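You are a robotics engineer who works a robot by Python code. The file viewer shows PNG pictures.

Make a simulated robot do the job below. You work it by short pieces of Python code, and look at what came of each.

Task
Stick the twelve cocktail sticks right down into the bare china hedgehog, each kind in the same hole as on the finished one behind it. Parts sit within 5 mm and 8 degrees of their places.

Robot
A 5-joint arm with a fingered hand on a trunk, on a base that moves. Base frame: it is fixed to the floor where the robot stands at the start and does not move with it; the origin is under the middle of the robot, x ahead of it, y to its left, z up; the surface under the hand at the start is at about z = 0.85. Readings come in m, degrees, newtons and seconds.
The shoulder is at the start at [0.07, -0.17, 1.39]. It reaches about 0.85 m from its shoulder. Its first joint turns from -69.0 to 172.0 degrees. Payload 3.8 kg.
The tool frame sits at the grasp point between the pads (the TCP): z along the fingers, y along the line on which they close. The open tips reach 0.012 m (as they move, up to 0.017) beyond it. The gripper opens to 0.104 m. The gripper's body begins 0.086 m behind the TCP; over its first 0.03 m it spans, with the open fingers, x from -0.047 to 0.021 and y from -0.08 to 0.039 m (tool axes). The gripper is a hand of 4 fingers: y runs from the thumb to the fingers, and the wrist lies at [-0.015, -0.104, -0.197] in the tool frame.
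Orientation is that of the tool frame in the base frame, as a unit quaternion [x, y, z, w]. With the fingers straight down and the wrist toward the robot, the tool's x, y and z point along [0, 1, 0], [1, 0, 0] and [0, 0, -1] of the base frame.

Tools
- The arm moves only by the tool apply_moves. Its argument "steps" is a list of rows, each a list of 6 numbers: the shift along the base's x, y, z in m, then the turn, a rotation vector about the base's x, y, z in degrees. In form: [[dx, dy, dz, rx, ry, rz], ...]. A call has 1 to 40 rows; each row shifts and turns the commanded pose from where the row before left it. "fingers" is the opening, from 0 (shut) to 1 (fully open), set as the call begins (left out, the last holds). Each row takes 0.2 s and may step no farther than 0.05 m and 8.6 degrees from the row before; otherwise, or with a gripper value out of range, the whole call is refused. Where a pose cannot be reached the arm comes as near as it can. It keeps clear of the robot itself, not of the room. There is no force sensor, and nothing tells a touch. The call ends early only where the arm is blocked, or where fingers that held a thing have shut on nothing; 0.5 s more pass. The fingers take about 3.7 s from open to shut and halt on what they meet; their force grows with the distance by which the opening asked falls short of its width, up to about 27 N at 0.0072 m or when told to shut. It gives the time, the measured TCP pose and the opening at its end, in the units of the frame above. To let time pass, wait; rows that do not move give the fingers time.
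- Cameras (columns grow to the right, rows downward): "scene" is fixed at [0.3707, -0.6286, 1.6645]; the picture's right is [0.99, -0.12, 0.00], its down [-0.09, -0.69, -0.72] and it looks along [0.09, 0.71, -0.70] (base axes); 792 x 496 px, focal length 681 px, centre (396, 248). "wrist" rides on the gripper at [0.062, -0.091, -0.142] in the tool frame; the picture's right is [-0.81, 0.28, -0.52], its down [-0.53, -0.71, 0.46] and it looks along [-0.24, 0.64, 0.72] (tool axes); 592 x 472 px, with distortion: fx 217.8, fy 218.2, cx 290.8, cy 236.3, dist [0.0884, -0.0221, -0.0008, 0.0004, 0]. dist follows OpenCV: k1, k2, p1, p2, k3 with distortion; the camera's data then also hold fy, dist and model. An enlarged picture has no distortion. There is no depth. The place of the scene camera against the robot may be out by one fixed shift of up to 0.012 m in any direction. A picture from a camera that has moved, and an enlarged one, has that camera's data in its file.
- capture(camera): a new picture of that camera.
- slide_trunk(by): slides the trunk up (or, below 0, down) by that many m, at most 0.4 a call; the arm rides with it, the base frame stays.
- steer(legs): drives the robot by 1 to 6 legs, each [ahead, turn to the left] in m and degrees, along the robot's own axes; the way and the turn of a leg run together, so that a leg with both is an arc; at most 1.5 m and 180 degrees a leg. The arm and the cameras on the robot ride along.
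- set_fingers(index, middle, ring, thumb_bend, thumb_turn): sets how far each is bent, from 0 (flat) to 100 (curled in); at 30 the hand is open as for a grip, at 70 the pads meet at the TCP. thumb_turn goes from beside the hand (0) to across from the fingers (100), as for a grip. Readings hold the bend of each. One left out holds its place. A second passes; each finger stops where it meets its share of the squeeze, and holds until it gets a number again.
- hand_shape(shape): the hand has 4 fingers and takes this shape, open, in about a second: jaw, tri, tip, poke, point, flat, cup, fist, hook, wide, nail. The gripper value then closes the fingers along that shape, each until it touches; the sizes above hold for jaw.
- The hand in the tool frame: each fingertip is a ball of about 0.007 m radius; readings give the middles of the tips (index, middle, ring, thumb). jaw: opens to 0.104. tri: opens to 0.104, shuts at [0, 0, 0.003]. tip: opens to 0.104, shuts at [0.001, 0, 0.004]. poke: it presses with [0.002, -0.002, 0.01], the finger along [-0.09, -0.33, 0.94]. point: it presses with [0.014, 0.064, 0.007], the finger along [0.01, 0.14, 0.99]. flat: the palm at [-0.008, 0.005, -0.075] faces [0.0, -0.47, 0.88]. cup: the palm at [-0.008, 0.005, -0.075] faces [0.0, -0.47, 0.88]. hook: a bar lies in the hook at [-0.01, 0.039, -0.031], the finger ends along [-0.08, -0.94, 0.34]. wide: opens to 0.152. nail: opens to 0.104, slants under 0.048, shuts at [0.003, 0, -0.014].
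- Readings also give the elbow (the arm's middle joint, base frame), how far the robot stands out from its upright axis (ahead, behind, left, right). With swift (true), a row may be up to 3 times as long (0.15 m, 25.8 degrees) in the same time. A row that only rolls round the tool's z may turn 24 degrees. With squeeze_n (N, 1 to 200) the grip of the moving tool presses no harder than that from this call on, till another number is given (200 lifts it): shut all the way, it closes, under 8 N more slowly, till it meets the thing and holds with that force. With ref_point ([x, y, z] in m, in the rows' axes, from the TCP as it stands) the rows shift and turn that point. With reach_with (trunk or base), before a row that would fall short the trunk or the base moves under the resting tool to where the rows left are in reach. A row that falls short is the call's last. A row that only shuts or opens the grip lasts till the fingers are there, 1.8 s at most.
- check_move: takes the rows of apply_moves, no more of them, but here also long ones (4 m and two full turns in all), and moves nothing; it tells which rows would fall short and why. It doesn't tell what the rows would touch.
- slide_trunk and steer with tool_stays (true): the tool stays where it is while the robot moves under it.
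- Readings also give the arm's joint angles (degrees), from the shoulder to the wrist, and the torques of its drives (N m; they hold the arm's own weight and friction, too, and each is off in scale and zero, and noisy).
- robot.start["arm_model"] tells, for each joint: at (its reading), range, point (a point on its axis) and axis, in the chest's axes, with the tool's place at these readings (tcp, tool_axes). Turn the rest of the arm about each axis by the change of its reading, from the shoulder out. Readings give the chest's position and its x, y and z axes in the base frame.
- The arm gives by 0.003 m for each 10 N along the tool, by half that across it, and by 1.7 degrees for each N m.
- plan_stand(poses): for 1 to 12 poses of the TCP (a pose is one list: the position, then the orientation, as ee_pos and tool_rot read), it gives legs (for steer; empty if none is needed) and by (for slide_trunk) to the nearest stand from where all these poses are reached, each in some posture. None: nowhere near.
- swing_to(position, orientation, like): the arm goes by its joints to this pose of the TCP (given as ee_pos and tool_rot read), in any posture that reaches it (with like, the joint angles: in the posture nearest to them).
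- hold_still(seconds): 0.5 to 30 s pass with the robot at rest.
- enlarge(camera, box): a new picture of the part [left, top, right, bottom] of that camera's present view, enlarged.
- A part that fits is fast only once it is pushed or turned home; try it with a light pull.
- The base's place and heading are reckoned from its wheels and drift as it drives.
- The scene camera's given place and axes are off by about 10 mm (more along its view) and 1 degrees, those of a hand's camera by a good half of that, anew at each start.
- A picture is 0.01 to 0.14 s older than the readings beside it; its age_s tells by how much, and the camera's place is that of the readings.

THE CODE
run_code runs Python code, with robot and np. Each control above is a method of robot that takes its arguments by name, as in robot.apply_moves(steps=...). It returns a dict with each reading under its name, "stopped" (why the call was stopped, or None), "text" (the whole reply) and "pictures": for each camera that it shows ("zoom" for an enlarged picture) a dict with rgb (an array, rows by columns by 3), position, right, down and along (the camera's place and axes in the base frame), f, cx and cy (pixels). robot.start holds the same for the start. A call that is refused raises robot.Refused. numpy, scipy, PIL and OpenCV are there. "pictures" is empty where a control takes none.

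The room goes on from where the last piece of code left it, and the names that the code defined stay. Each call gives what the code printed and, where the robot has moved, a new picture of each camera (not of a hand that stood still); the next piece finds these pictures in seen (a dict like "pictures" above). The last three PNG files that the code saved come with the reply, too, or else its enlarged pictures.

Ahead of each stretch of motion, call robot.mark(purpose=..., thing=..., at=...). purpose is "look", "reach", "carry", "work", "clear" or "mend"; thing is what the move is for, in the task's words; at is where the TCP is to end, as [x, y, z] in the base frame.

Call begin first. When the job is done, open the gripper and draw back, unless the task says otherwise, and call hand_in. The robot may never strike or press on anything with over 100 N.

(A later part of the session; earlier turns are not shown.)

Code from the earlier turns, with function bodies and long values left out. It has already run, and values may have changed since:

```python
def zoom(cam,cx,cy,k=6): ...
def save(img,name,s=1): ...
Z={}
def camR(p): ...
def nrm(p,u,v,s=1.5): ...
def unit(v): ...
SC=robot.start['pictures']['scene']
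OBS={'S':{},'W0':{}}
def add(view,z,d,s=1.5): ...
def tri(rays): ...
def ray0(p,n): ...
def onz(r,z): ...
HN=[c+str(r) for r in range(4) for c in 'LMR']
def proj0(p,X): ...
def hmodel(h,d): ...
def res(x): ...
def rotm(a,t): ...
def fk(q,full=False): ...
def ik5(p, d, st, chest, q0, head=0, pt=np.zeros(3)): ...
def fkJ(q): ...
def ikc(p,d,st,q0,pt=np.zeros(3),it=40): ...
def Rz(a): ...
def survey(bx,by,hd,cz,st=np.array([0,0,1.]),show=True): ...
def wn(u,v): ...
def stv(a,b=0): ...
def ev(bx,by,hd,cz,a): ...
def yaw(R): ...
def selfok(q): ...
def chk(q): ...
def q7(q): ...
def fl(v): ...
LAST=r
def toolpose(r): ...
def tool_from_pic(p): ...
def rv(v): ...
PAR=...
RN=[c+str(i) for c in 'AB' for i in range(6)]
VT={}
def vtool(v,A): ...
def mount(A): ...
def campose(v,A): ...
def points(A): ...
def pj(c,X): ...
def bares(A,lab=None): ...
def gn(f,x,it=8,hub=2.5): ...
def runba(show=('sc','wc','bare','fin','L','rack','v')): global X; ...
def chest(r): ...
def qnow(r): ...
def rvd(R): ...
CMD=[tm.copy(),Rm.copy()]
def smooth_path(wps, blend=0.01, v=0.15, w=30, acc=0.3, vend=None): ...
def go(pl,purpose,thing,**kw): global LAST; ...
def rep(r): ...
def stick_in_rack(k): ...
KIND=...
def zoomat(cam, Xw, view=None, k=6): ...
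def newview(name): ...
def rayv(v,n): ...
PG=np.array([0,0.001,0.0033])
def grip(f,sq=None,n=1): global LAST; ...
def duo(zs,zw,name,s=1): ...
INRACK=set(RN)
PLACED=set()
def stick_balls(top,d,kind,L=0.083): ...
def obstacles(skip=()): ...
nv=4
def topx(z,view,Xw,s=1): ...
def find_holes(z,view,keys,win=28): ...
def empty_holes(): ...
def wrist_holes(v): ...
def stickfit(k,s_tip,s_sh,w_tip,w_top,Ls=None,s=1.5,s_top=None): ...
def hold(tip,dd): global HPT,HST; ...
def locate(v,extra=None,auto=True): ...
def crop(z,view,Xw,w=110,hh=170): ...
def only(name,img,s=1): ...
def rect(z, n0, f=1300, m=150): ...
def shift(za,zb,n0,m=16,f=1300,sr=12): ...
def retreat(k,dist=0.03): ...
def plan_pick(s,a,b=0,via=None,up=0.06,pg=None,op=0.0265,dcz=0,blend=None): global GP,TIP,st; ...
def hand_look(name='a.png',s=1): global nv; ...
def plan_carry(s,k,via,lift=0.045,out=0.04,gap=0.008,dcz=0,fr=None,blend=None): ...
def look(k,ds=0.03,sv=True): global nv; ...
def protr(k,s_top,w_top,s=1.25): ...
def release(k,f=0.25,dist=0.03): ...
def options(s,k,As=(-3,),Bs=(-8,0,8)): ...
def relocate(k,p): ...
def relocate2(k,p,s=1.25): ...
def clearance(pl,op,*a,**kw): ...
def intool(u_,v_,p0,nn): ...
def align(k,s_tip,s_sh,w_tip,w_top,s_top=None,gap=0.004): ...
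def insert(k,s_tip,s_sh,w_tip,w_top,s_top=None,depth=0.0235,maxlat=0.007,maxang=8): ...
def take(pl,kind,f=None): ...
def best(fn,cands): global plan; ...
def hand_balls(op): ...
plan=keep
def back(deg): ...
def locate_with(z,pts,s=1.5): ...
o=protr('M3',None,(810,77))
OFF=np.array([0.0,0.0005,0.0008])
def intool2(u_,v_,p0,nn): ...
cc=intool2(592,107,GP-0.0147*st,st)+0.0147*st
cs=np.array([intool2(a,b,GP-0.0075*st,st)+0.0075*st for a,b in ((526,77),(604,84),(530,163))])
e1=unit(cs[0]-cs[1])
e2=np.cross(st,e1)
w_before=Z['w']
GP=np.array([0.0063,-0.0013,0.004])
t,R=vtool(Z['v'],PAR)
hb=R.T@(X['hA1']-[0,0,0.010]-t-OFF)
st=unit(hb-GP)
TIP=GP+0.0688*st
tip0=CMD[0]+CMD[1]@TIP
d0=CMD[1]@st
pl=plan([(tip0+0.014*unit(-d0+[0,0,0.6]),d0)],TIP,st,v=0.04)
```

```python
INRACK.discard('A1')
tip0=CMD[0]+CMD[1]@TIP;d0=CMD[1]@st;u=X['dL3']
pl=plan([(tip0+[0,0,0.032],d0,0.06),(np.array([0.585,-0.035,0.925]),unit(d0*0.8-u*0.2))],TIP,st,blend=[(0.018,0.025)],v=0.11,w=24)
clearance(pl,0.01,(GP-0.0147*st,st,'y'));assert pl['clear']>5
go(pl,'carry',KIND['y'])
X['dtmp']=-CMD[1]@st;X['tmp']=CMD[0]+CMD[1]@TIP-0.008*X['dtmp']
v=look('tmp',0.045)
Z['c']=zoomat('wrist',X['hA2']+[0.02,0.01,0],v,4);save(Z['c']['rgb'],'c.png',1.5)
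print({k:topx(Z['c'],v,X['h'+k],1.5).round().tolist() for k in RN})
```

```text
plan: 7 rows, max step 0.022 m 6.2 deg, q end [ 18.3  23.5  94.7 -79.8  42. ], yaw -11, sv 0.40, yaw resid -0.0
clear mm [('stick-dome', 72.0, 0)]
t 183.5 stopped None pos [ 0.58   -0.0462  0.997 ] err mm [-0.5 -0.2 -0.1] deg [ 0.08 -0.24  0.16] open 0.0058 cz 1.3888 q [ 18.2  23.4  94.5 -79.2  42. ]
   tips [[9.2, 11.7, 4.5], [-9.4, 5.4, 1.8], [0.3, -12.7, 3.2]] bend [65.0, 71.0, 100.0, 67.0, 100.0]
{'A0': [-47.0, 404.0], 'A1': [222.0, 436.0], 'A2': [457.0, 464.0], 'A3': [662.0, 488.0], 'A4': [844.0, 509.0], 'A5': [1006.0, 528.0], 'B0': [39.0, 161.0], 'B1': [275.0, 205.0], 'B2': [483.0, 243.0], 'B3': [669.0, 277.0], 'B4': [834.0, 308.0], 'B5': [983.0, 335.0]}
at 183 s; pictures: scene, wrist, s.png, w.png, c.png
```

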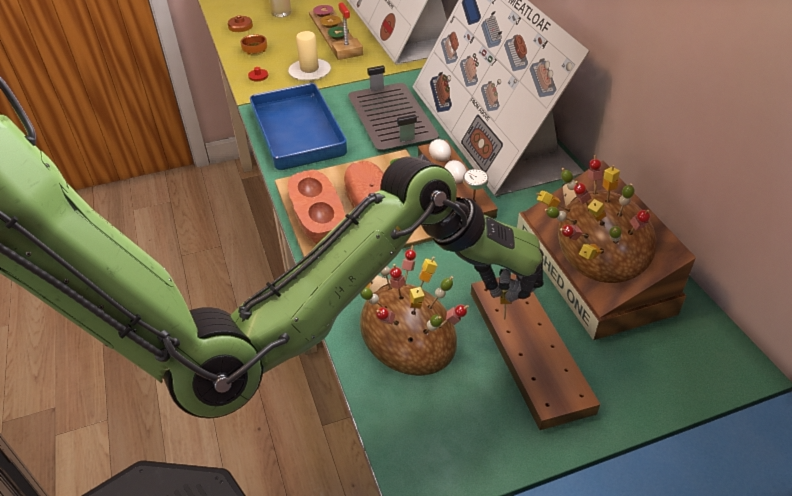

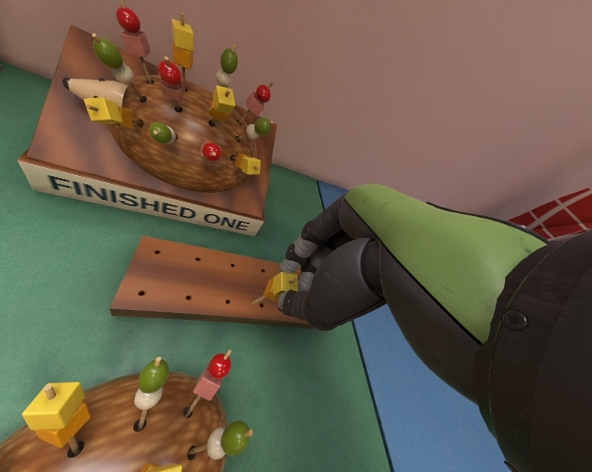

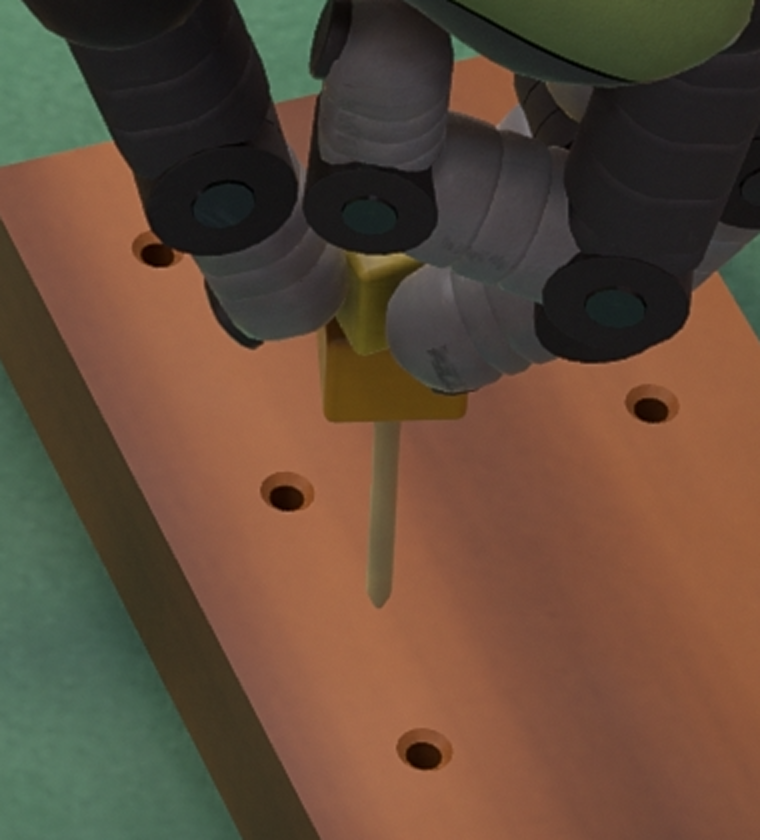

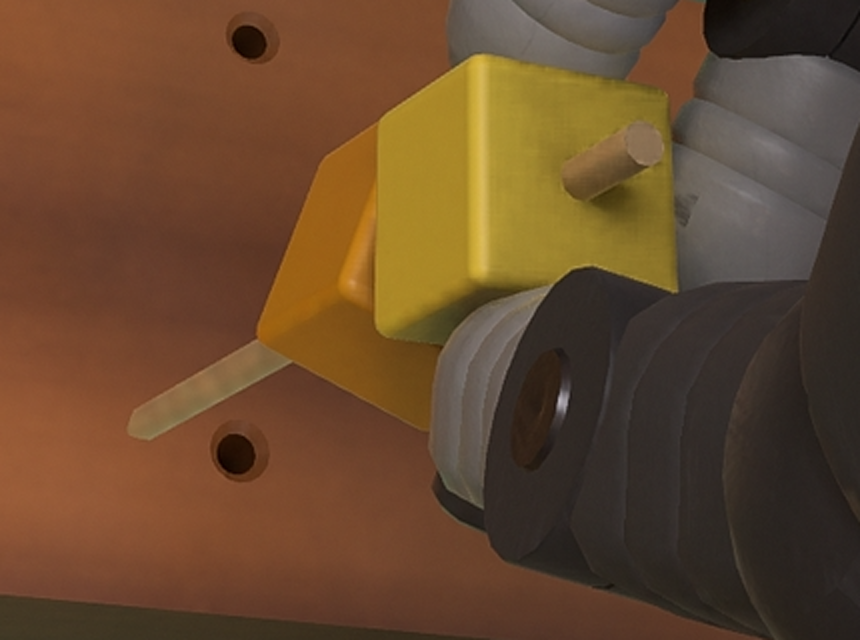

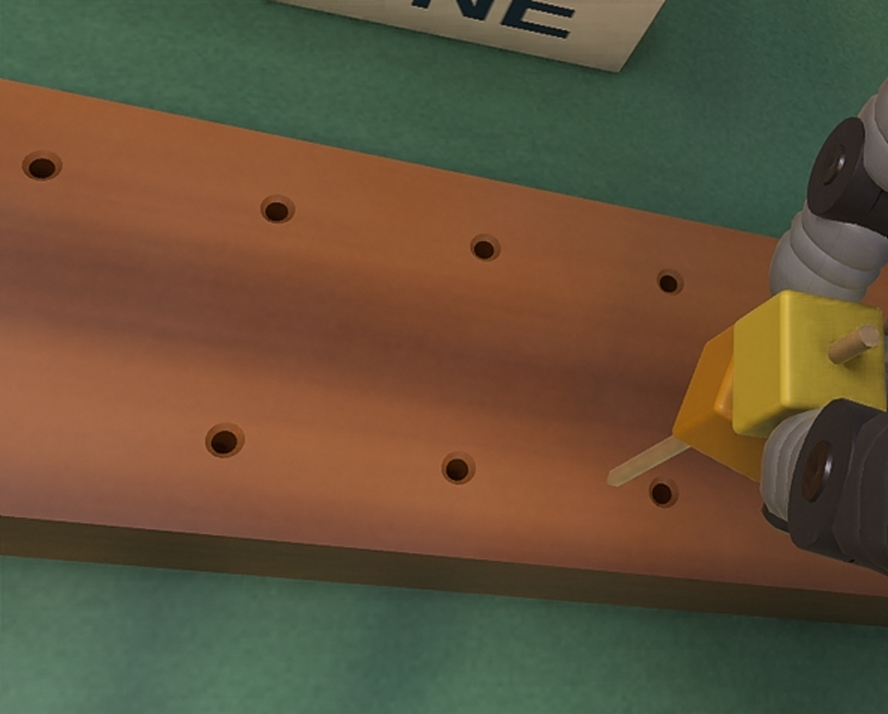

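```python
locate_with(Z['c'],dict(hB0=(42,165),hB1=(277.5,209),hB2=(485,247.5),hB3=(670,282),hA1=(225,440),hA2=(458.5,468),hA3=(663.5,492.5)))
tip,dd=stickfit('tmp',(379,606),(387.5,426),(130,432),(644,144),0.0835,2)
t,R=vtool(v,PAR);TIP=R.T@(tip-t);st=R.T@dd;GP=TIP-0.0688*st;WREF=Z['w']
OFF=np.array([-0.0005,0.0003,0.001]);h=X['L3']-OFF;d0=CMD[1]@st
def f_(y1,z1,tx,ty,tx2,ty2):
    pl=plan([(np.array([0.515,y1,z1]),-unit([tx,ty,1])),(np.array([0.455,-0.066,0.937]),-unit([tx2,ty2,1])),(h+0.022*u,-u),(h+0.007*u,-u,0.04)],TIP,st,blend=[0.04,0.025,(0.012,0.008)],v=0.11,w=22)
    clearance(pl,0.01,(GP-0.0147*st,st,'y'),last=3);return pl
print(u/u[2],-d0/-d0[2])
pl=best(f_,[(-0.088,0.935,tx,ty,tx2,ty2) for tx in (-0.1,-0.3,-0.45) for ty in (0.05,-0.15,-0.35) for tx2 in (-0.33,-0.45) for ty2 in (-0.3,-0.55)])
print(np.array([np.r_[q,yaw(R)] for q,(p,R) in zip(pl['qs'],pl['poses'])]).round()[::2])
```

```text
locate ['hB0', 'hB1', 'hB2', 'hB3', 'hA1', 'hA2', 'hA3'] [ 0.4  0.7  0.7 -0.4 -0.9  1.7] rms 0.44
res [-0.3  0.4  0.4  0.5 -0.7  0.1 -0.1 -0.1] len 0.0835 gap 0.0081 lat mm [1.45 0.84 0.15] angle 1.29
in tool tip [ 0.0063 -0.0005  0.073 ] dir [0.0183 0.0041 0.9998] item [ 0.005  -0.0008  0.0043] true-cmd [0.12 1.1  0.36] [ 0.06 -0.16  0.3 ]
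[-0.3227 -0.5839  1.    ] [-0.0775 -0.0774  1.    ]
[(105, 31.2, (-0.088, 0.935, -0.45, 0.05, -0.33, -0.3)), (108, 30.5, (-0.088, 0.935, -0.45, -0.15, -0.33, -0.3))] (308, 30.7, (-0.088, 0.935, -0.3, -0.35, -0.45, -0.3))
plan: 17 rows, max step 0.020 m 7.0 deg, q end [-27.3  42.1 112.9 -21.3  66.7], yaw 10, sv 0.09, yaw resid -0.0
clear mm [('stick-dome', 31.2, 13)]
[[ 18.  24.  95. -80.  42. -11.]
 [ 13.  25. 101. -77.  41.  -7.]
 [  3.  29. 110. -70.  38.   3.]
 [ -8.  34. 117. -60.  35.  16.]
 [-19.  42. 122. -50.  43.  22.]
 [-25.  49. 124. -43.  55.  21.]
 [-31.  57. 119. -24.  60.  31.]
 [-31.  52. 114. -14.  61.  28.]
 [-28.  44. 113. -18.  66.  14.]]
at 183 s; pictures: scene, wrist
```

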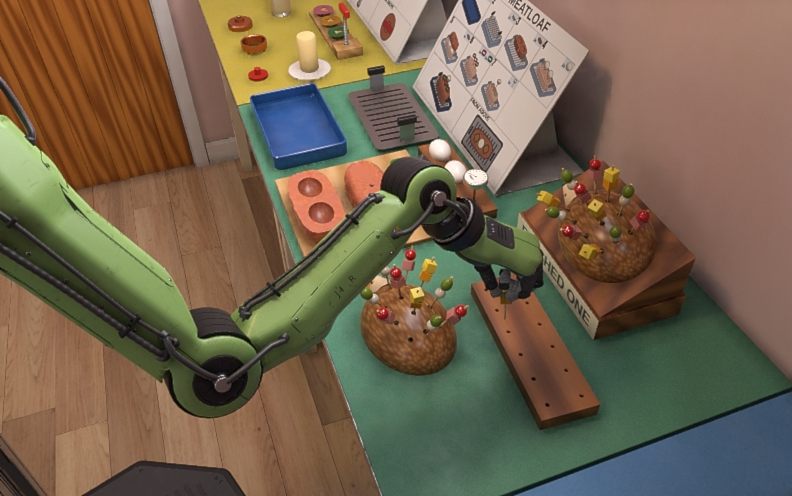

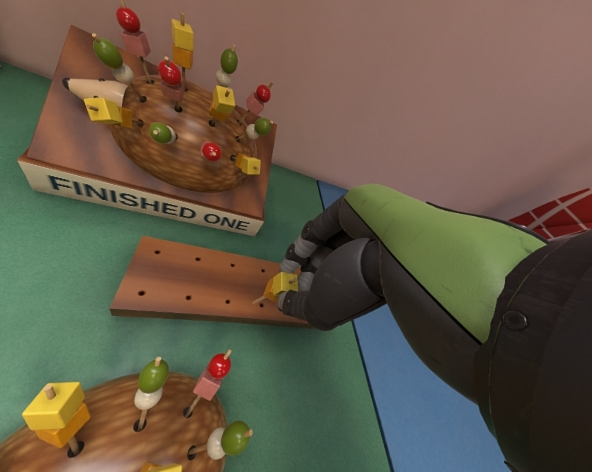

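```python
c,Rc=chest(LAST)
for dz in (0,0.04):
  for tx in (0,-0.025,0.025):
    uu=unit(u+[tx,-tx*0.5,0]);q=pl['qs'][-1];o=[]
    for gap in (0.007,-0.003,-0.013,-0.0235):
        q,e,R,sv=ikc(Rc.T@(h+gap*u-c-[0,0,dz]),-Rc.T@uu,st,q,TIP);o.append((round(yaw(Rc@R)),round(float(sv),2),round(float(e),4)))
    print(dz,tx,o,q.round())
print([round(float(ikc(Rc.T@(p+R@TIP-c),Rc.T@R@st,st,q,TIP)[3]),2) for q,(p,R) in zip(pl['qs'],pl['poses'])])
```

```text
0 0 [(10, 0.11, 0.0), (5, 0.11, 0.0), (2, 0.12, 0.0), (-1, 0.14, 0.0)] [-22.  32. 110. -29.  66.]
0 -0.025 [(17, 0.16, 0.0), (12, 0.16, 0.0), (8, 0.17, 0.0), (6, 0.18, 0.0)] [-23.  33. 109. -23.  60.]
0 0.025 [(-2, 0.04, 0.0), (-7, 0.05, 0.0), (-9, 0.07, 0.0), (-10, 0.09, 0.0)] [-20.  31. 112. -39.  74.]
0.04 0 [(5, 0.15, 0.0), (2, 0.16, 0.0), (1, 0.17, 0.0), (-1, 0.18, 0.0)] [-20.  28. 102. -23.  61.]
0.04 -0.025 [(10, 0.19, 0.0), (8, 0.2, 0.0), (6, 0.21, 0.0), (4, 0.22, 0.0)] [-21.  28. 101. -18.  56.]
0.04 0.025 [(-3, 0.1, 0.0), (-5, 0.11, 0.0), (-6, 0.13, 0.0), (-7, 0.14, 0.0)] [-19.  27. 103. -29.  68.]
[0.39, 0.38, 0.38, 0.38, 0.37, 0.37, 0.36, 0.32, 0.26, 0.2, 0.14, 0.09, 0.09, 0.11, 0.13, 0.13, 0.12, 0.11]
at 183 s; pictures: none, as the robot has not moved
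```

```python
uu=unit(u+[-0.022,0.011,0])
pl=plan([(np.array([0.515,-0.085,0.935]),-unit([-0.38,-0.05,1])),(np.array([0.455,-0.062,0.935]),-unit([-0.38,-0.3,1])),(h+0.022*u,-uu),(h+0.007*u,-uu,0.04)],TIP,st,blend=[0.04,0.025,(0.012,0.008)],v=0.10,w=20)
clearance(pl,0.01,(GP-0.0147*st,st,'y'),last=3);assert pl['clear']>5
print([round(yaw(R)) for p,R in pl['poses']])
go(pl,'carry',KIND['y']);v=look('L3',0.04);locate(v)
```

```text
plan: 17 rows, max step 0.017 m 7.9 deg, q end [-27.8  42.4 111.7 -16.5  61.3], yaw 16, sv 0.12, yaw resid -0.0
clear mm [('stick-dome', 29.0, 13)]
[-11, -10, -9, -6, -3, 1, 5, 10, 15, 20, 26, 34, 38, 37, 32, 26, 20, 16]
t 187.4 stopped None pos [ 0.4336 -0.0694  0.9619] err mm [-0.9 -0.4  0.7] deg [ 0.21 -0.18  0.03] open 0.008 cz 1.3888 q [-27.7  42.3 111.4 -16.1  61.2]
   tips [[9.7, 12.7, 4.0], [-9.4, 5.4, 1.8], [0.3, -12.7, 3.2]] bend [65.0, 71.0, 100.0, 66.0, 100.0]
locate ['L3'] [ 0.6  1.5  1.2  1.  -0.4  0. ] rms 0.94
at 187 s; pictures: scene, wrist, s.png, w.png
```

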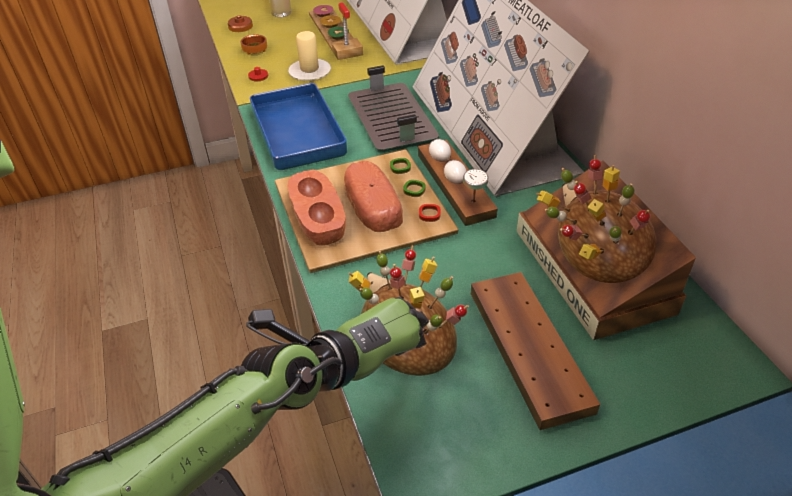

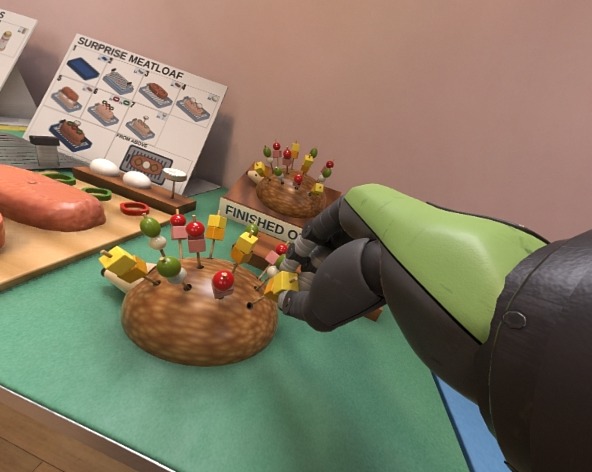

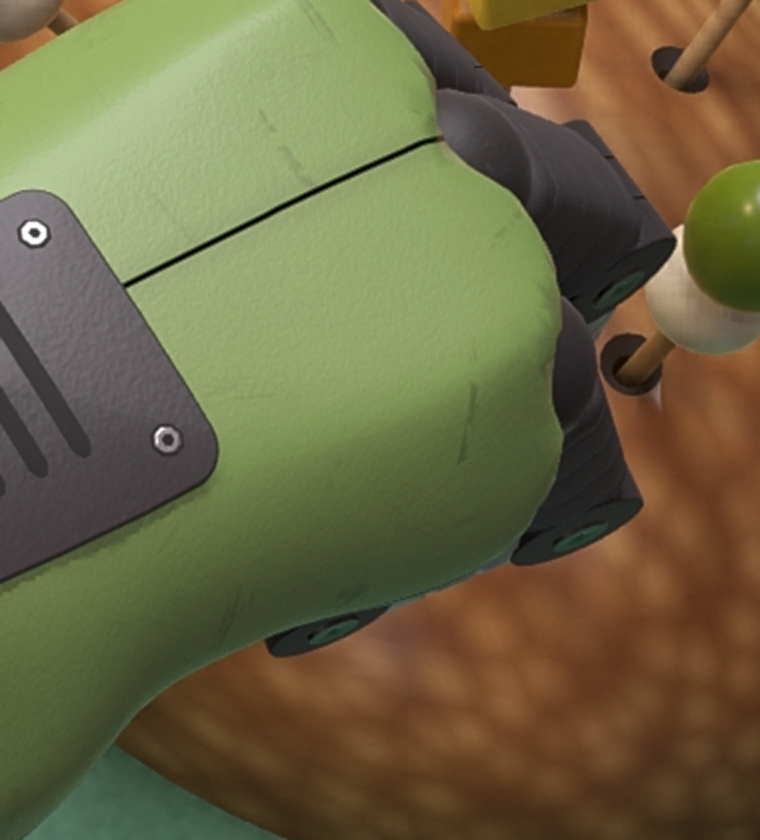

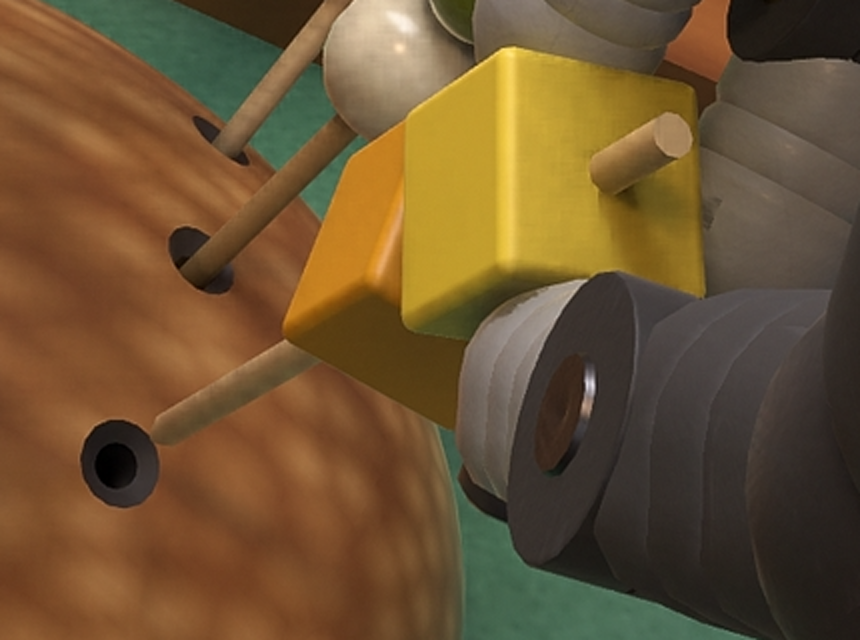

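```python
Z['c']=zoomat('wrist',X['L2']*0.6+X['L1']*0.4+[0,0,0.008],v,4);save(Z['c']['rgb'][60:400],'c.png',2)
print({k:(topx(Z['c'],v,X[k],2)-[0,120]).round().tolist() for k in HN})
print({k:(topx(Z['w'],v,X[k],2)).round().tolist() for k in ('L3','M3','R3')})
```

```text
{'L0': [180.0, 328.0], 'M0': [272.0, 196.0], 'R0': [369.0, 135.0], 'L1': [415.0, 366.0], 'M1': [511.0, 205.0], 'R1': [590.0, 135.0], 'L2': [674.0, 434.0], 'M2': [754.0, 270.0], 'R2': [798.0, 192.0], 'L3': [910.0, 521.0], 'M3': [966.0, 383.0], 'R3': [978.0, 302.0]}
{'L3': [120.0, 463.0], 'M3': [202.0, 260.0], 'R3': [221.0, 141.0]}
at 187 s; pictures: c.png
```

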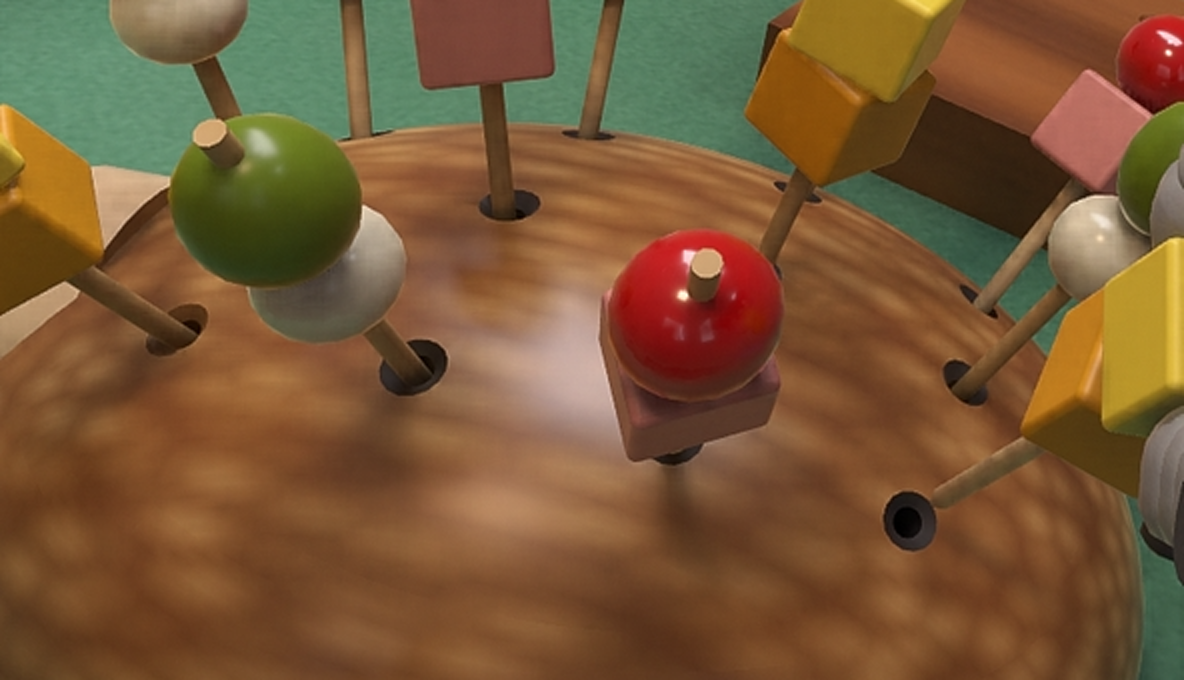

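```python
locate_with(Z['c'],{k:(p[0],p[1]+120) for k,p in dict(L0=(177,330),L1=(413.5,367.5),M1=(510,205),R1=(588.5,134.5),R2=(798,192),L3=(910,520.5),M3=(965.5,382),R3=(979,301.5)).items()},2)
t,R=vtool(v,PAR);ct,cr=mount(PAR)
def onplane(p,p0): dd=cr@np.r_[nrm(Z['w'],*p,2),1];return ct+dd*((p0-ct)@st)/(dd@st)
tp=onplane((154,438),TIP);to=onplane((674,135),TIP-0.0835*st)
print(tp-TIP,to-(TIP-0.0835*st))
tip=t+R@tp;dd=R@unit(tp-to);hold(tip,dd);h=X['L3'];w=tip-h
print('gap',w@u,'lat',w-(w@u)*u,np.degrees(np.arccos(-dd@u)))
assert w@u>0.003 and np.linalg.norm(w-(w@u)*u)<0.004
pl=plan([(h+0.002*u,-uu,0.02),(h-0.0235*unit(u+uu),-uu,0.022)],HPT,HST,blend=0.002,v=0.022,w=12)
clearance(pl,0.0265,skip=['L3'])
go(pl,'work',KIND['y']);print(LAST['joint torques']);v=look('L3',0.032,1.25)
```

```text
locate ['L0', 'L1', 'M1', 'R1', 'R2', 'L3', 'M3', 'R3'] [ 1.   1.7  0.8  2.6  0.6 -1.1] rms 0.77
[-0.     -0.0004  0.    ] [-0.0002  0.001  -0.    ]
gap 0.006657909943813478 lat [0.0006 0.0003 0.0004] 0.8005959766896598
plan: 8 rows, max step 0.004 m 1.8 deg, q end [-23.5  33.3 108.  -19.5  57.4], yaw 9, sv 0.15, yaw resid -0.1
clear mm [('hand-M3', 4.8, 7), ('hand-dome', 40.3, 7)]
t 189.5 stopped None pos [ 0.4379 -0.0552  0.9354] err mm [-2.5 -0.4  0.3] deg [ 0.26 -0.23  0.18] open 0.0081 cz 1.3902 q [-23.5  33.2 107.6 -18.7  57.4]
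   tips [[9.7, 12.7, 4.0], [-9.4, 5.4, 1.8], [0.1, -11.9, 3.1]] bend [65.0, 71.0, 100.0, 66.0, 100.0]
[0.08, 4.68, 0.27, 2.99, 0.06, 0.89, -0.07]
at 189 s; pictures: scene, wrist, a.png
```

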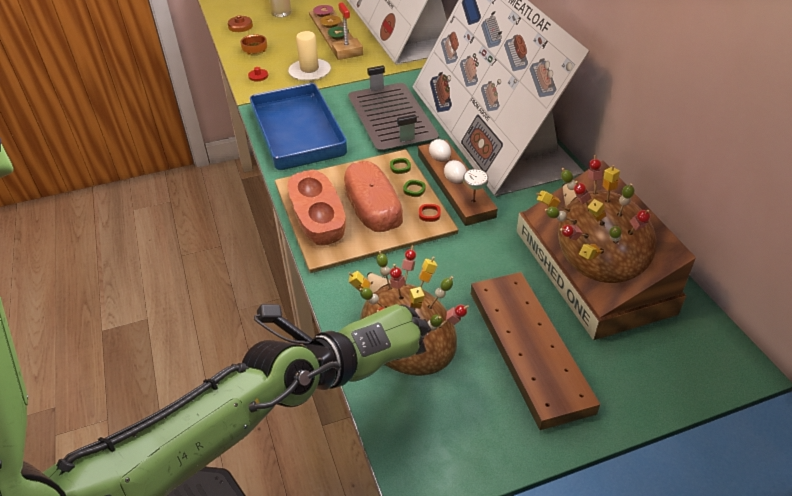

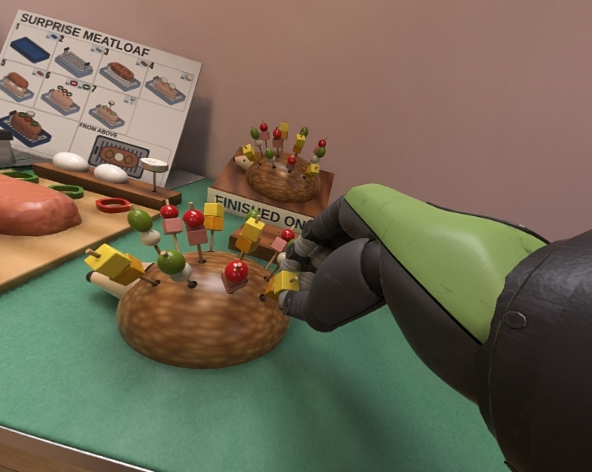

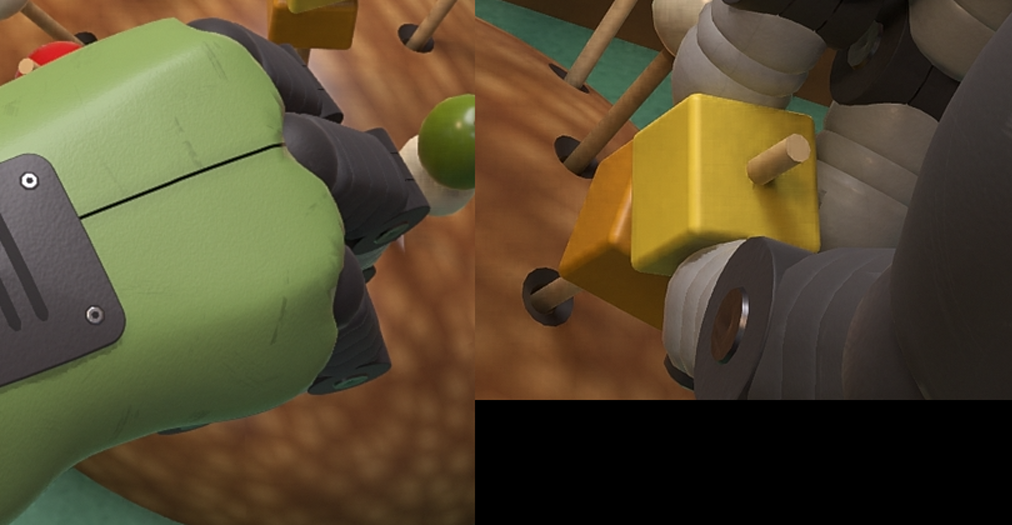

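```python
VT.pop(v,None);locate(v,{k:((p[0]-475)*1.2,p[1]*1.2) for k,p in dict(L3=(548,297),M3=(577,157)).items()},auto=False)
o=protr('L3',None,(798,148));assert o<0.064
PLACED.add('L3')
robot.mark(purpose='clear',thing=KIND['y'],at=fl(CMD[0]+0.034*u))
grip(0.28)
p=CMD[0]+CMD[1]@PG;d0=CMD[1]@HST;lean=unit(np.array([0,0,-1.])+u*u[2])
pl=plan([(p+0.004*u+0.0015*lean,d0,0.03),(p+0.036*uu+0.002*lean,d0)],PG,HST,blend=0.003,v=0.07)
clearance(pl,0.029,skip=['L3']);go(pl,'clear',KIND['y'])
pl=plan([(np.array([0.335,-0.085,1.02]),-unit([-0.7,-0.25,1]))],PG,HST,v=0.07,w=15)
clearance(pl,0.04);assert pl['clear']>3
go(pl,'clear','china hedgehog',fingers=0.8)
nv+=1;v=newview('W%d'%nv);Z['v']=v
Z['e1']=zoomat('scene',X['M1']+[0,0,0.012]);Z['e2']=zoomat('scene',X['M2']+[0.012,0,0.012]);Z['e3']=zoomat('wrist',X['M2']*0.5+X['M1']*0.5+[-0.01,0,0.025],v,2.6)
save(Z['e1']['rgb'],'a.png',1.5);save(Z['e2']['rgb'],'b.png',1.5);save(Z['e3']['rgb'],'c.png',2)
```

```text
locate ['L3', 'M3'] [ 1.4  0.8  1.8  0.6 -0.6 -0.2] rms 0.98
out 0.0584 lat [0.  0.1 0.1] miss 0.28
t 190.9 stopped None pos [ 0.4396 -0.0557  0.933 ] err mm [-0.8 -0.9 -2.1] deg [ 0.26 -0.23  0.18] open 0.0307 cz 1.3901 q [-23.5  33.  107.4 -18.6  57.1]
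   tips [[9.5, 22.4, 4.3], [-10.4, 21.2, 3.1], [-0.4, -23.1, 2.9]] bend [59.0, 59.0, 95.0, 58.0, 100.0]
plan: 4 rows, max step 0.012 m 5.9 deg, q end [-29.2  44.6 109.8  -9.2  57. ], yaw 25, sv 0.19, yaw resid -0.8
clear mm [('hand-M3', 5.6, 0), ('hand-dome', 41.9, 0)]
t 192.1 stopped None pos [ 0.427  -0.0734  0.9627] err mm [-2.2  0.1 -1.2] deg [ 0.03 -0.06  0.1 ] open 0.031 cz 1.3901 q [-29.6  44.5 110.   -8.9  56.4]
   tips [[9.5, 22.4, 4.3], [-9.5, 21.7, 3.5], [-0.4, -23.1, 2.9]] bend [59.0, 59.0, 95.0, 58.0, 100.0]
Traceback (most recent call last):
  File "code78", line 9, in <module>
    pl=plan([(np.array([0.335,-0.085,1.02]),-unit([-0.7,-0.25,1]))],PG,HST,v=0.07,w=15)
  File "code44", line 4, in plan
    pl=_plan(wps,pt,st,check=False,**kw);m=np.linalg.norm(np.array(pl['rows'])[:,3:],axis=1).max()
  File "code20", line 39, in plan
    if e>1e-3: raise Exception('ik %d %s %s'%(i,q,e))
               ^^^^^^^^^^^^^^^^^^^^^^^^^^^^^^^^^^^^^^
Exception: ik 9 [-52.0523  97.4937 122.5369   4.4527   3.3593] 0.03343442539710826
at 192 s; pictures: scene, wrist
```

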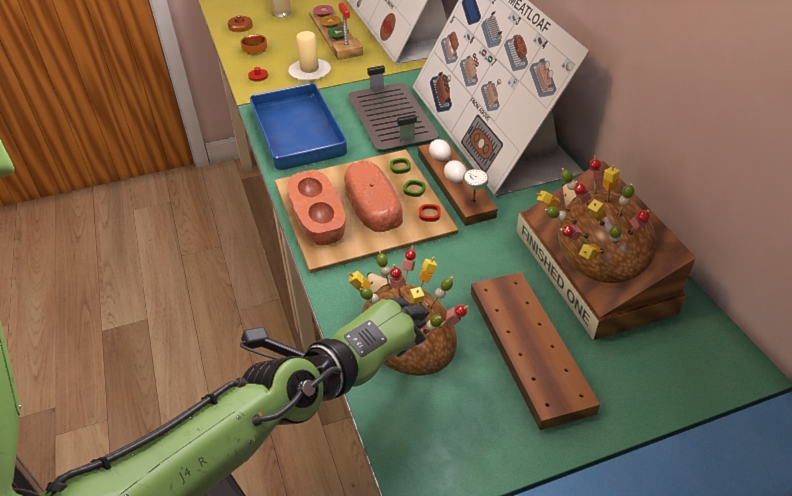

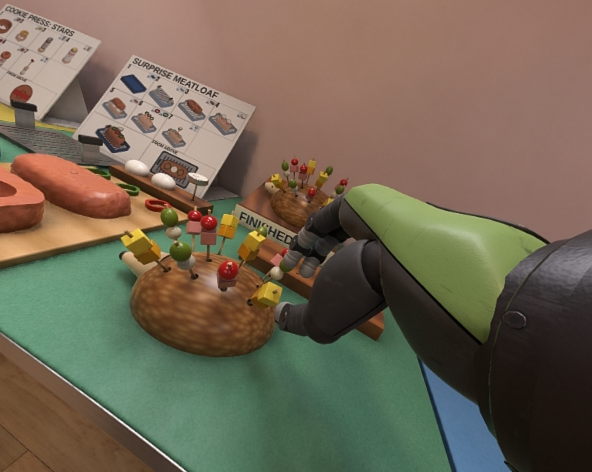

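```python
def jplan(q1,n):
    c,Rc=chest(LAST);t0,R0=CMD
    q0,e,R,sv=ikc(Rc.T@(t0-c),Rc.T@R0[:,2],np.array([0,0,1.]),qnow(LAST));ps=[(t0,R0)]
    for i in range(1,n+1):
        s=i/n;s=s*s*(3-2*s)*0.6+0.4*s;t,R=fk(q0+(np.array(q1)-q0)*s);ps.append((c+Rc@t,Rc@R))
    return dict(poses=ps,rows=[fl(np.r_[b[0]-a[0],rvd(b[1]@a[1].T)]) for a,b in zip(ps[:-1],ps[1:])])
for q1 in ([-20,15,130,-25,10],[-28,25,135,-22,20],[-12,15,128,-35,15]):
    pl=jplan(q1,12);t,R=pl['poses'][-1];print(q1,t,round(yaw(R)),np.abs(np.linalg.norm(np.array(pl['rows'])[:,3:],axis=1)).max().round(1),[(396+681*pj(campose('S',PAR),t+R@a)+[0,-148]).round() for a in ([0,0.06,0],[0,-0.06,0])])
    clearance(dict(poses=pl['poses'][:5]),0.05);clearance(dict(poses=pl['poses'][4:]),0.1)
    print(robot.check_move(steps=pl['rows'])['text'].split('\n')[0])
```

```text
[-20, 15, 130, -25, 10] [0.4048 0.0515 1.0787] 39 2.7 [array([383., 169.]), array([343., 251.])]
clear mm [('hand-dome', 73.8, 2)]
clear mm [('hand-dome', 76.6, 0)]
every row is in reach
[-28, 25, 135, -22, 20] [0.3679 0.0311 1.0823] 43 2.6 [array([356., 179.]), array([317., 263.])]
clear mm [('hand-dome', 78.5, 0)]
clear mm [('hand-dome', 88.9, 0)]
every row is in reach
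[-12, 15, 128, -35, 15] [0.44   0.0595 1.0861] 31 2.1 [array([414., 161.]), array([364., 237.])]
clear mm [('hand-L2', 16.9, 3), ('hand-dome', 71.6, 3)]
clear mm [('hand-L2', 14.0, 1), ('hand-dome', 71.5, 0)]
every row is in reach
at 192 s; pictures: scene, wrist
```

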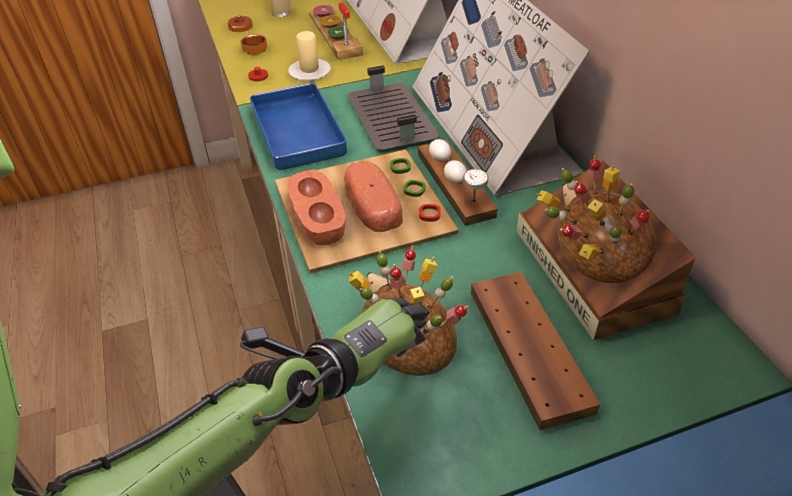

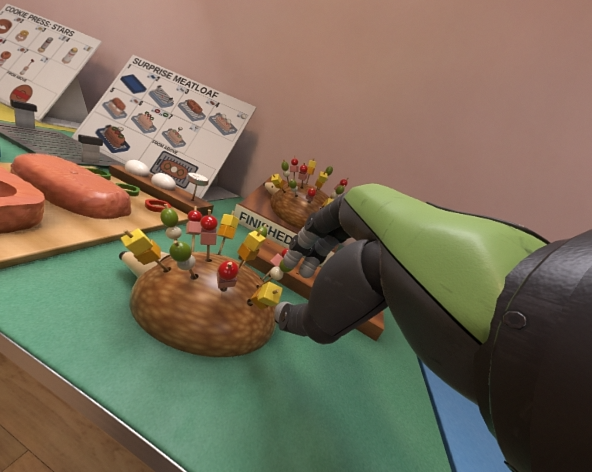

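```python
pl=jplan([-28,25,135,-22,20],14)
go(pl,'clear','china hedgehog',fingers=1.0)
nv+=1;v=newview('W%d'%nv);Z['v']=v
Z['e1']=zoomat('scene',X['M1']+[0.004,0,0.0],k=5.2);Z['e3']=zoomat('wrist',X['M2']*0.5+X['M1']*0.5+[-0.008,0.008,0.025],v,2.8)
save(Z['e1']['rgb'],'a.png',1.8);save(Z['e3']['rgb'],'c.png',2)
```

```text
t 195.4 stopped None pos [0.3665 0.0323 1.0814] err mm [-1.4  1.2 -0.9] deg [-0.04  0.08 -0.14] open 0.1025 cz 1.3901 q [-28.4  24.7 135.2 -21.9  19.7]
   tips [[8.9, 59.3, 3.2], [-8.8, 58.5, 4.5], [0.2, -60.1, 1.3]] bend [30.0, 30.0, 95.0, 31.0, 97.0]
at 195 s; pictures: scene, wrist, a.png, c.png
```

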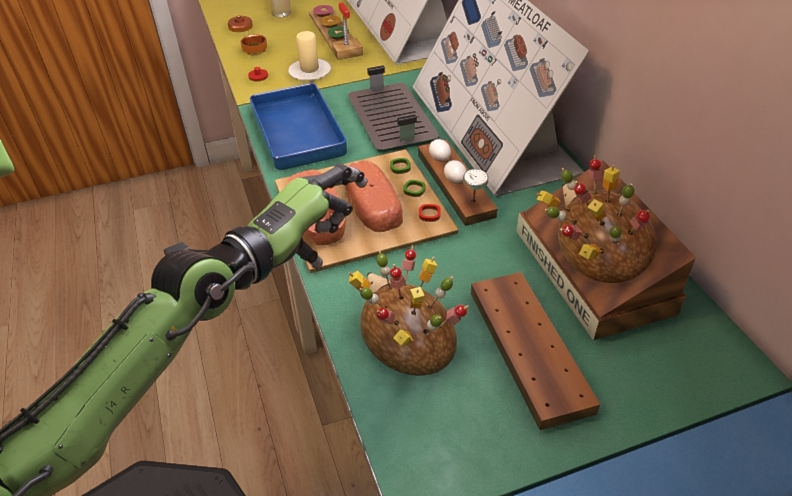

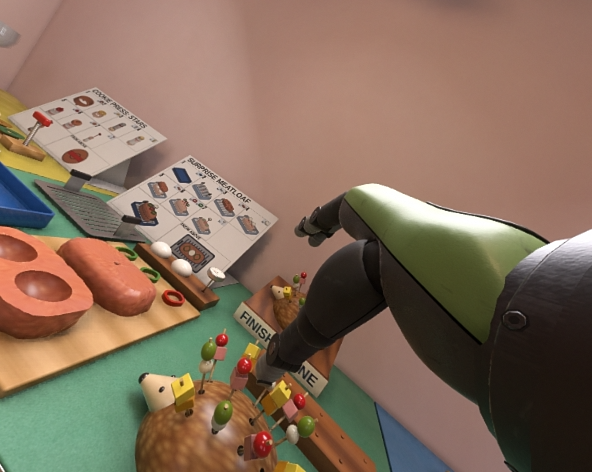

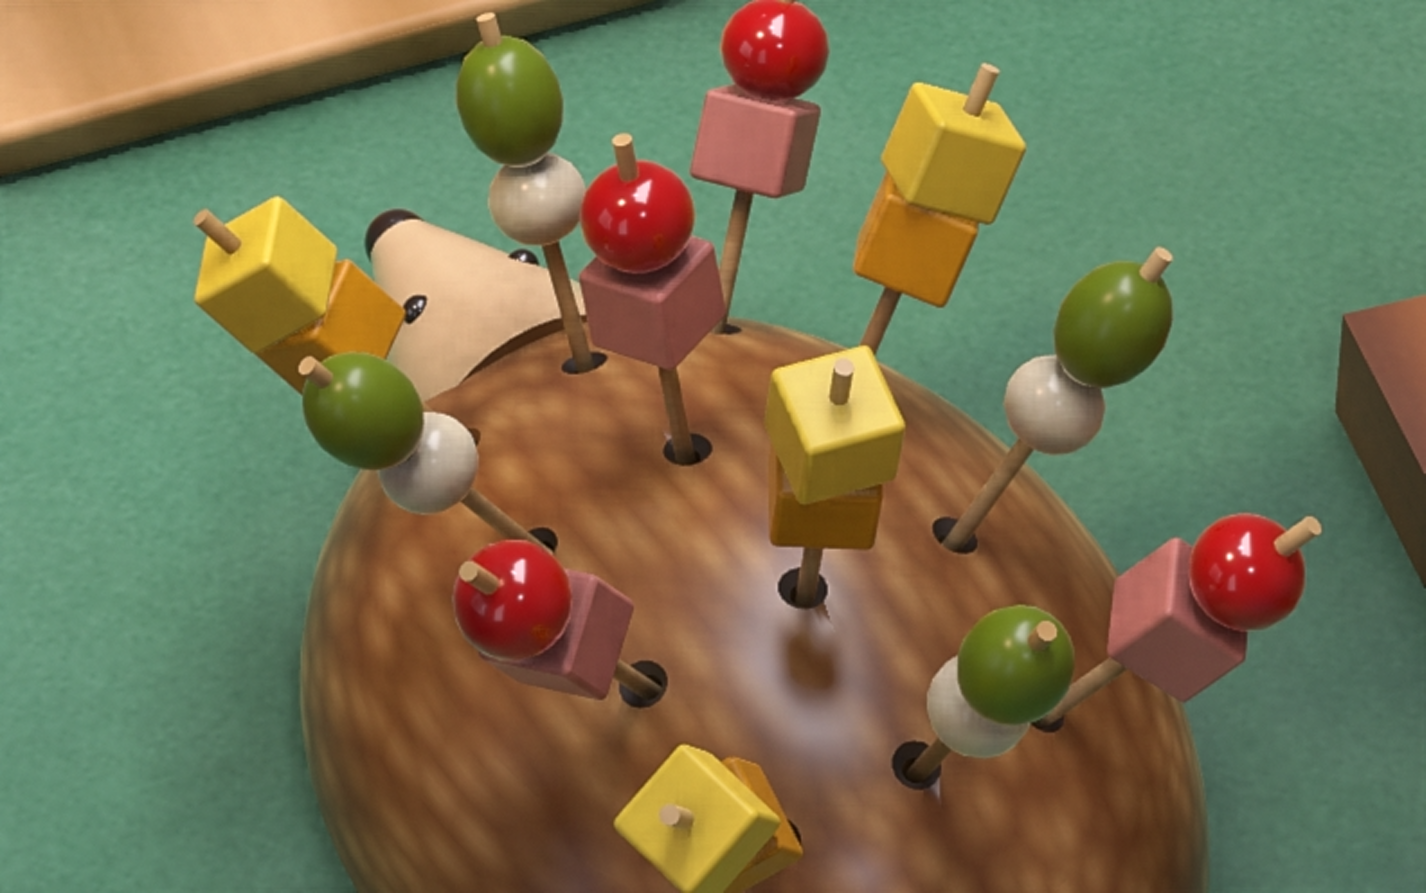

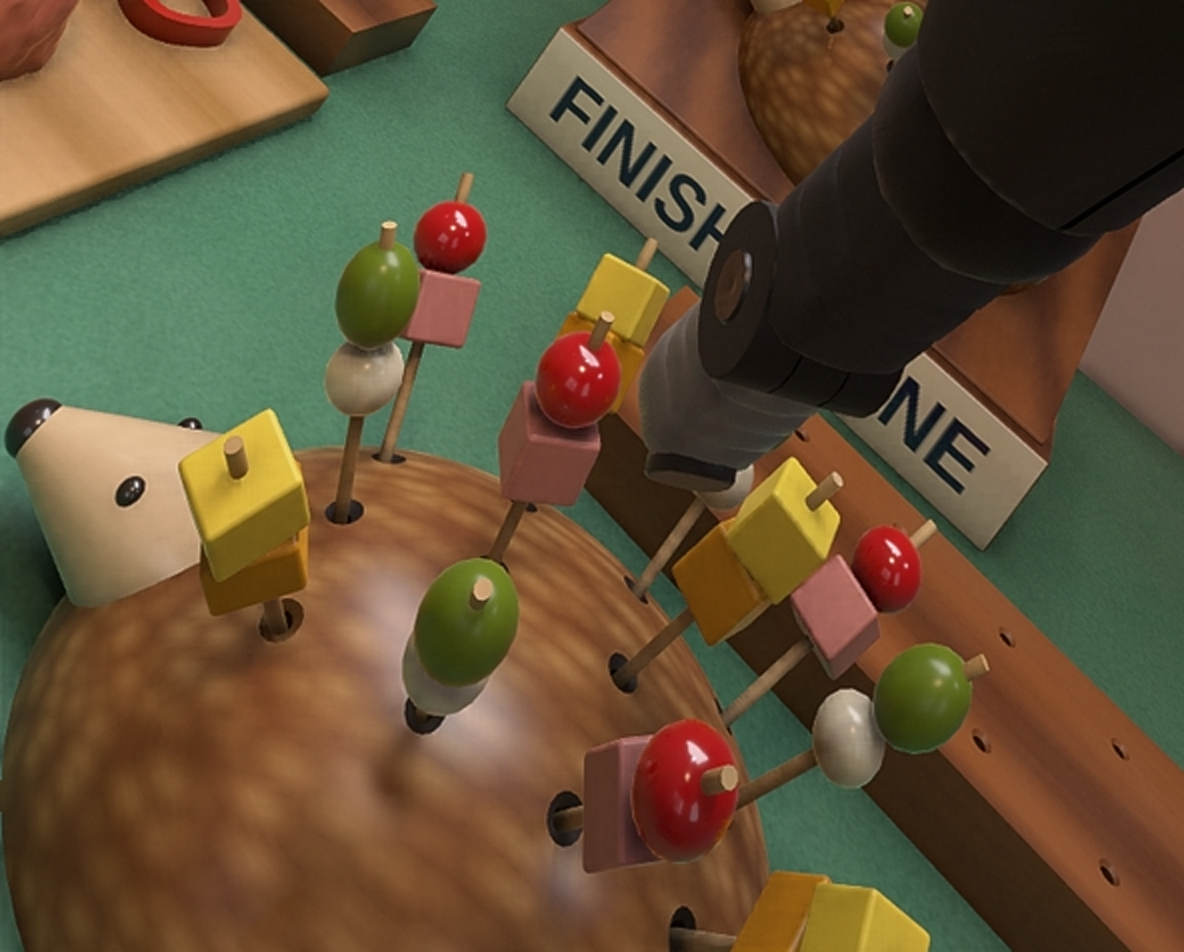

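```python
locate_with(Z['e3'],dict(M0=(344,512),L0=(281.5,620),R0=(389,458),M2=(623,672),L2=(566,818)),2)
S_=dict(L0=(202,217),M0=(486,18),L1=(308,365),M1=(622.5,140),R1=(990,69),L2=(468,571),M2=(843.5,367),R3=(1313,525),M3=(1046,630),L3c=(686,745))
W_=dict(L0=(233.5,444),M0=(388.5,227),L1=(482,586),M1=(607,316.5),R1=(653,241),L2=(729,777),M2=(837,480),R3=(932,524),M3=(984.5,662),L3c=(882,892))
for k in S_:
    p,e=tri([rayv('S',nrm(Z['e1'],*S_[k],1.8)),rayv(v,nrm(Z['e3'],*W_[k],2))]);kk=k[:2];w=p-X[kk];u=X['d'+kk];lat=np.linalg.norm(w-(w@u)*u)
    print(k,'out %.1f lat %.1f tilt %.1f miss %.2f'%(w@u*1e3,lat*1e3,np.degrees(lat/0.0727),e[0]*2e3))
for k,p in dict(R2=(1164,254),L3=(670,816)).items():
    o_,d_=rayv('S',nrm(Z['e1'],*p,1.8));u=X['d'+k];q=o_+d_*((X[k]+0.0616*u-o_)@u)/(d_@u);print(k,'lat if seated %.1f'%(np.linalg.norm(q-X[k]-0.0616*u)*1e3))
p,e=tri([rayv('S',nrm(Z['e1'],775.5,47,1.8)),rayv(v,nrm(Z['e3'],450,236.5,2))]);w=p-X['R0'];print('R0 cherry out',w@X['dR0'],np.linalg.norm(np.cross(w,X['dR0'])))
zf=zoom('scene',595,195);zb=zoom('scene',408,315);zr=zoom('scene',560,392)
print('finished',[shift(Z['fin1'],zf,OBS['S']['g'+k],m=20,f=4088).tolist() for k in ('L0','L1','L2')],'bare',shift(Z['bare'],zb,nrm(Z['bare'],272,83),m=12,f=4088),'rack',shift(Z['rack3'],zr,OBS['S']['cA5'],m=25,f=4088))
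now=robot.capture(camera='scene')['pictures']['scene']['rgb']
save(np.clip(np.abs(now.astype(int)-SC['rgb'].astype(int))*3,0,255).astype(np.uint8),'a.png')
```

```text
locate ['M0', 'L0', 'R0', 'M2', 'L2'] [ 1.9 -0.1  1.1  1.9 -1.4 -1.6] rms 0.89
L0 out 61.5 lat 5.8 tilt 4.6 miss 0.20
M0 out 61.6 lat 4.0 tilt 3.2 miss 0.17
L1 out 61.5 lat 4.9 tilt 3.9 miss 0.36
M1 out 61.8 lat 5.3 tilt 4.2 miss 0.01
R1 out 61.4 lat 4.2 tilt 3.3 miss 0.13
L2 out 61.7 lat 4.3 tilt 3.4 miss 0.10
M2 out 61.7 lat 4.6 tilt 3.7 miss 0.22
R3 out 61.5 lat 6.2 tilt 4.9 miss 0.04
M3 out 61.6 lat 5.9 tilt 4.7 miss 0.11
L3c out 55.0 lat 7.4 tilt 5.9 miss 0.40
R2 lat if seated 4.3
L3 lat if seated 4.6
R0 cherry out 0.04690421597477192 0.004466283265431544
finished [[-0.20999999344348907, 0.12999999523162842], [-0.25, 0.18000000715255737], [-0.23000000417232513, 0.12999999523162842]] bare [-0.12  0.05] rack [-0.26  0.2 ]
at 195 s; pictures: a.png
```

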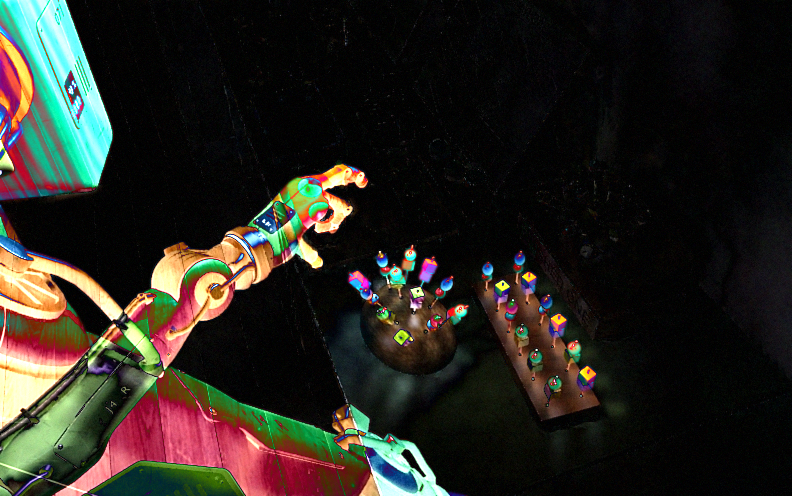

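Request:
hand_in()

```text
Handed in.
```

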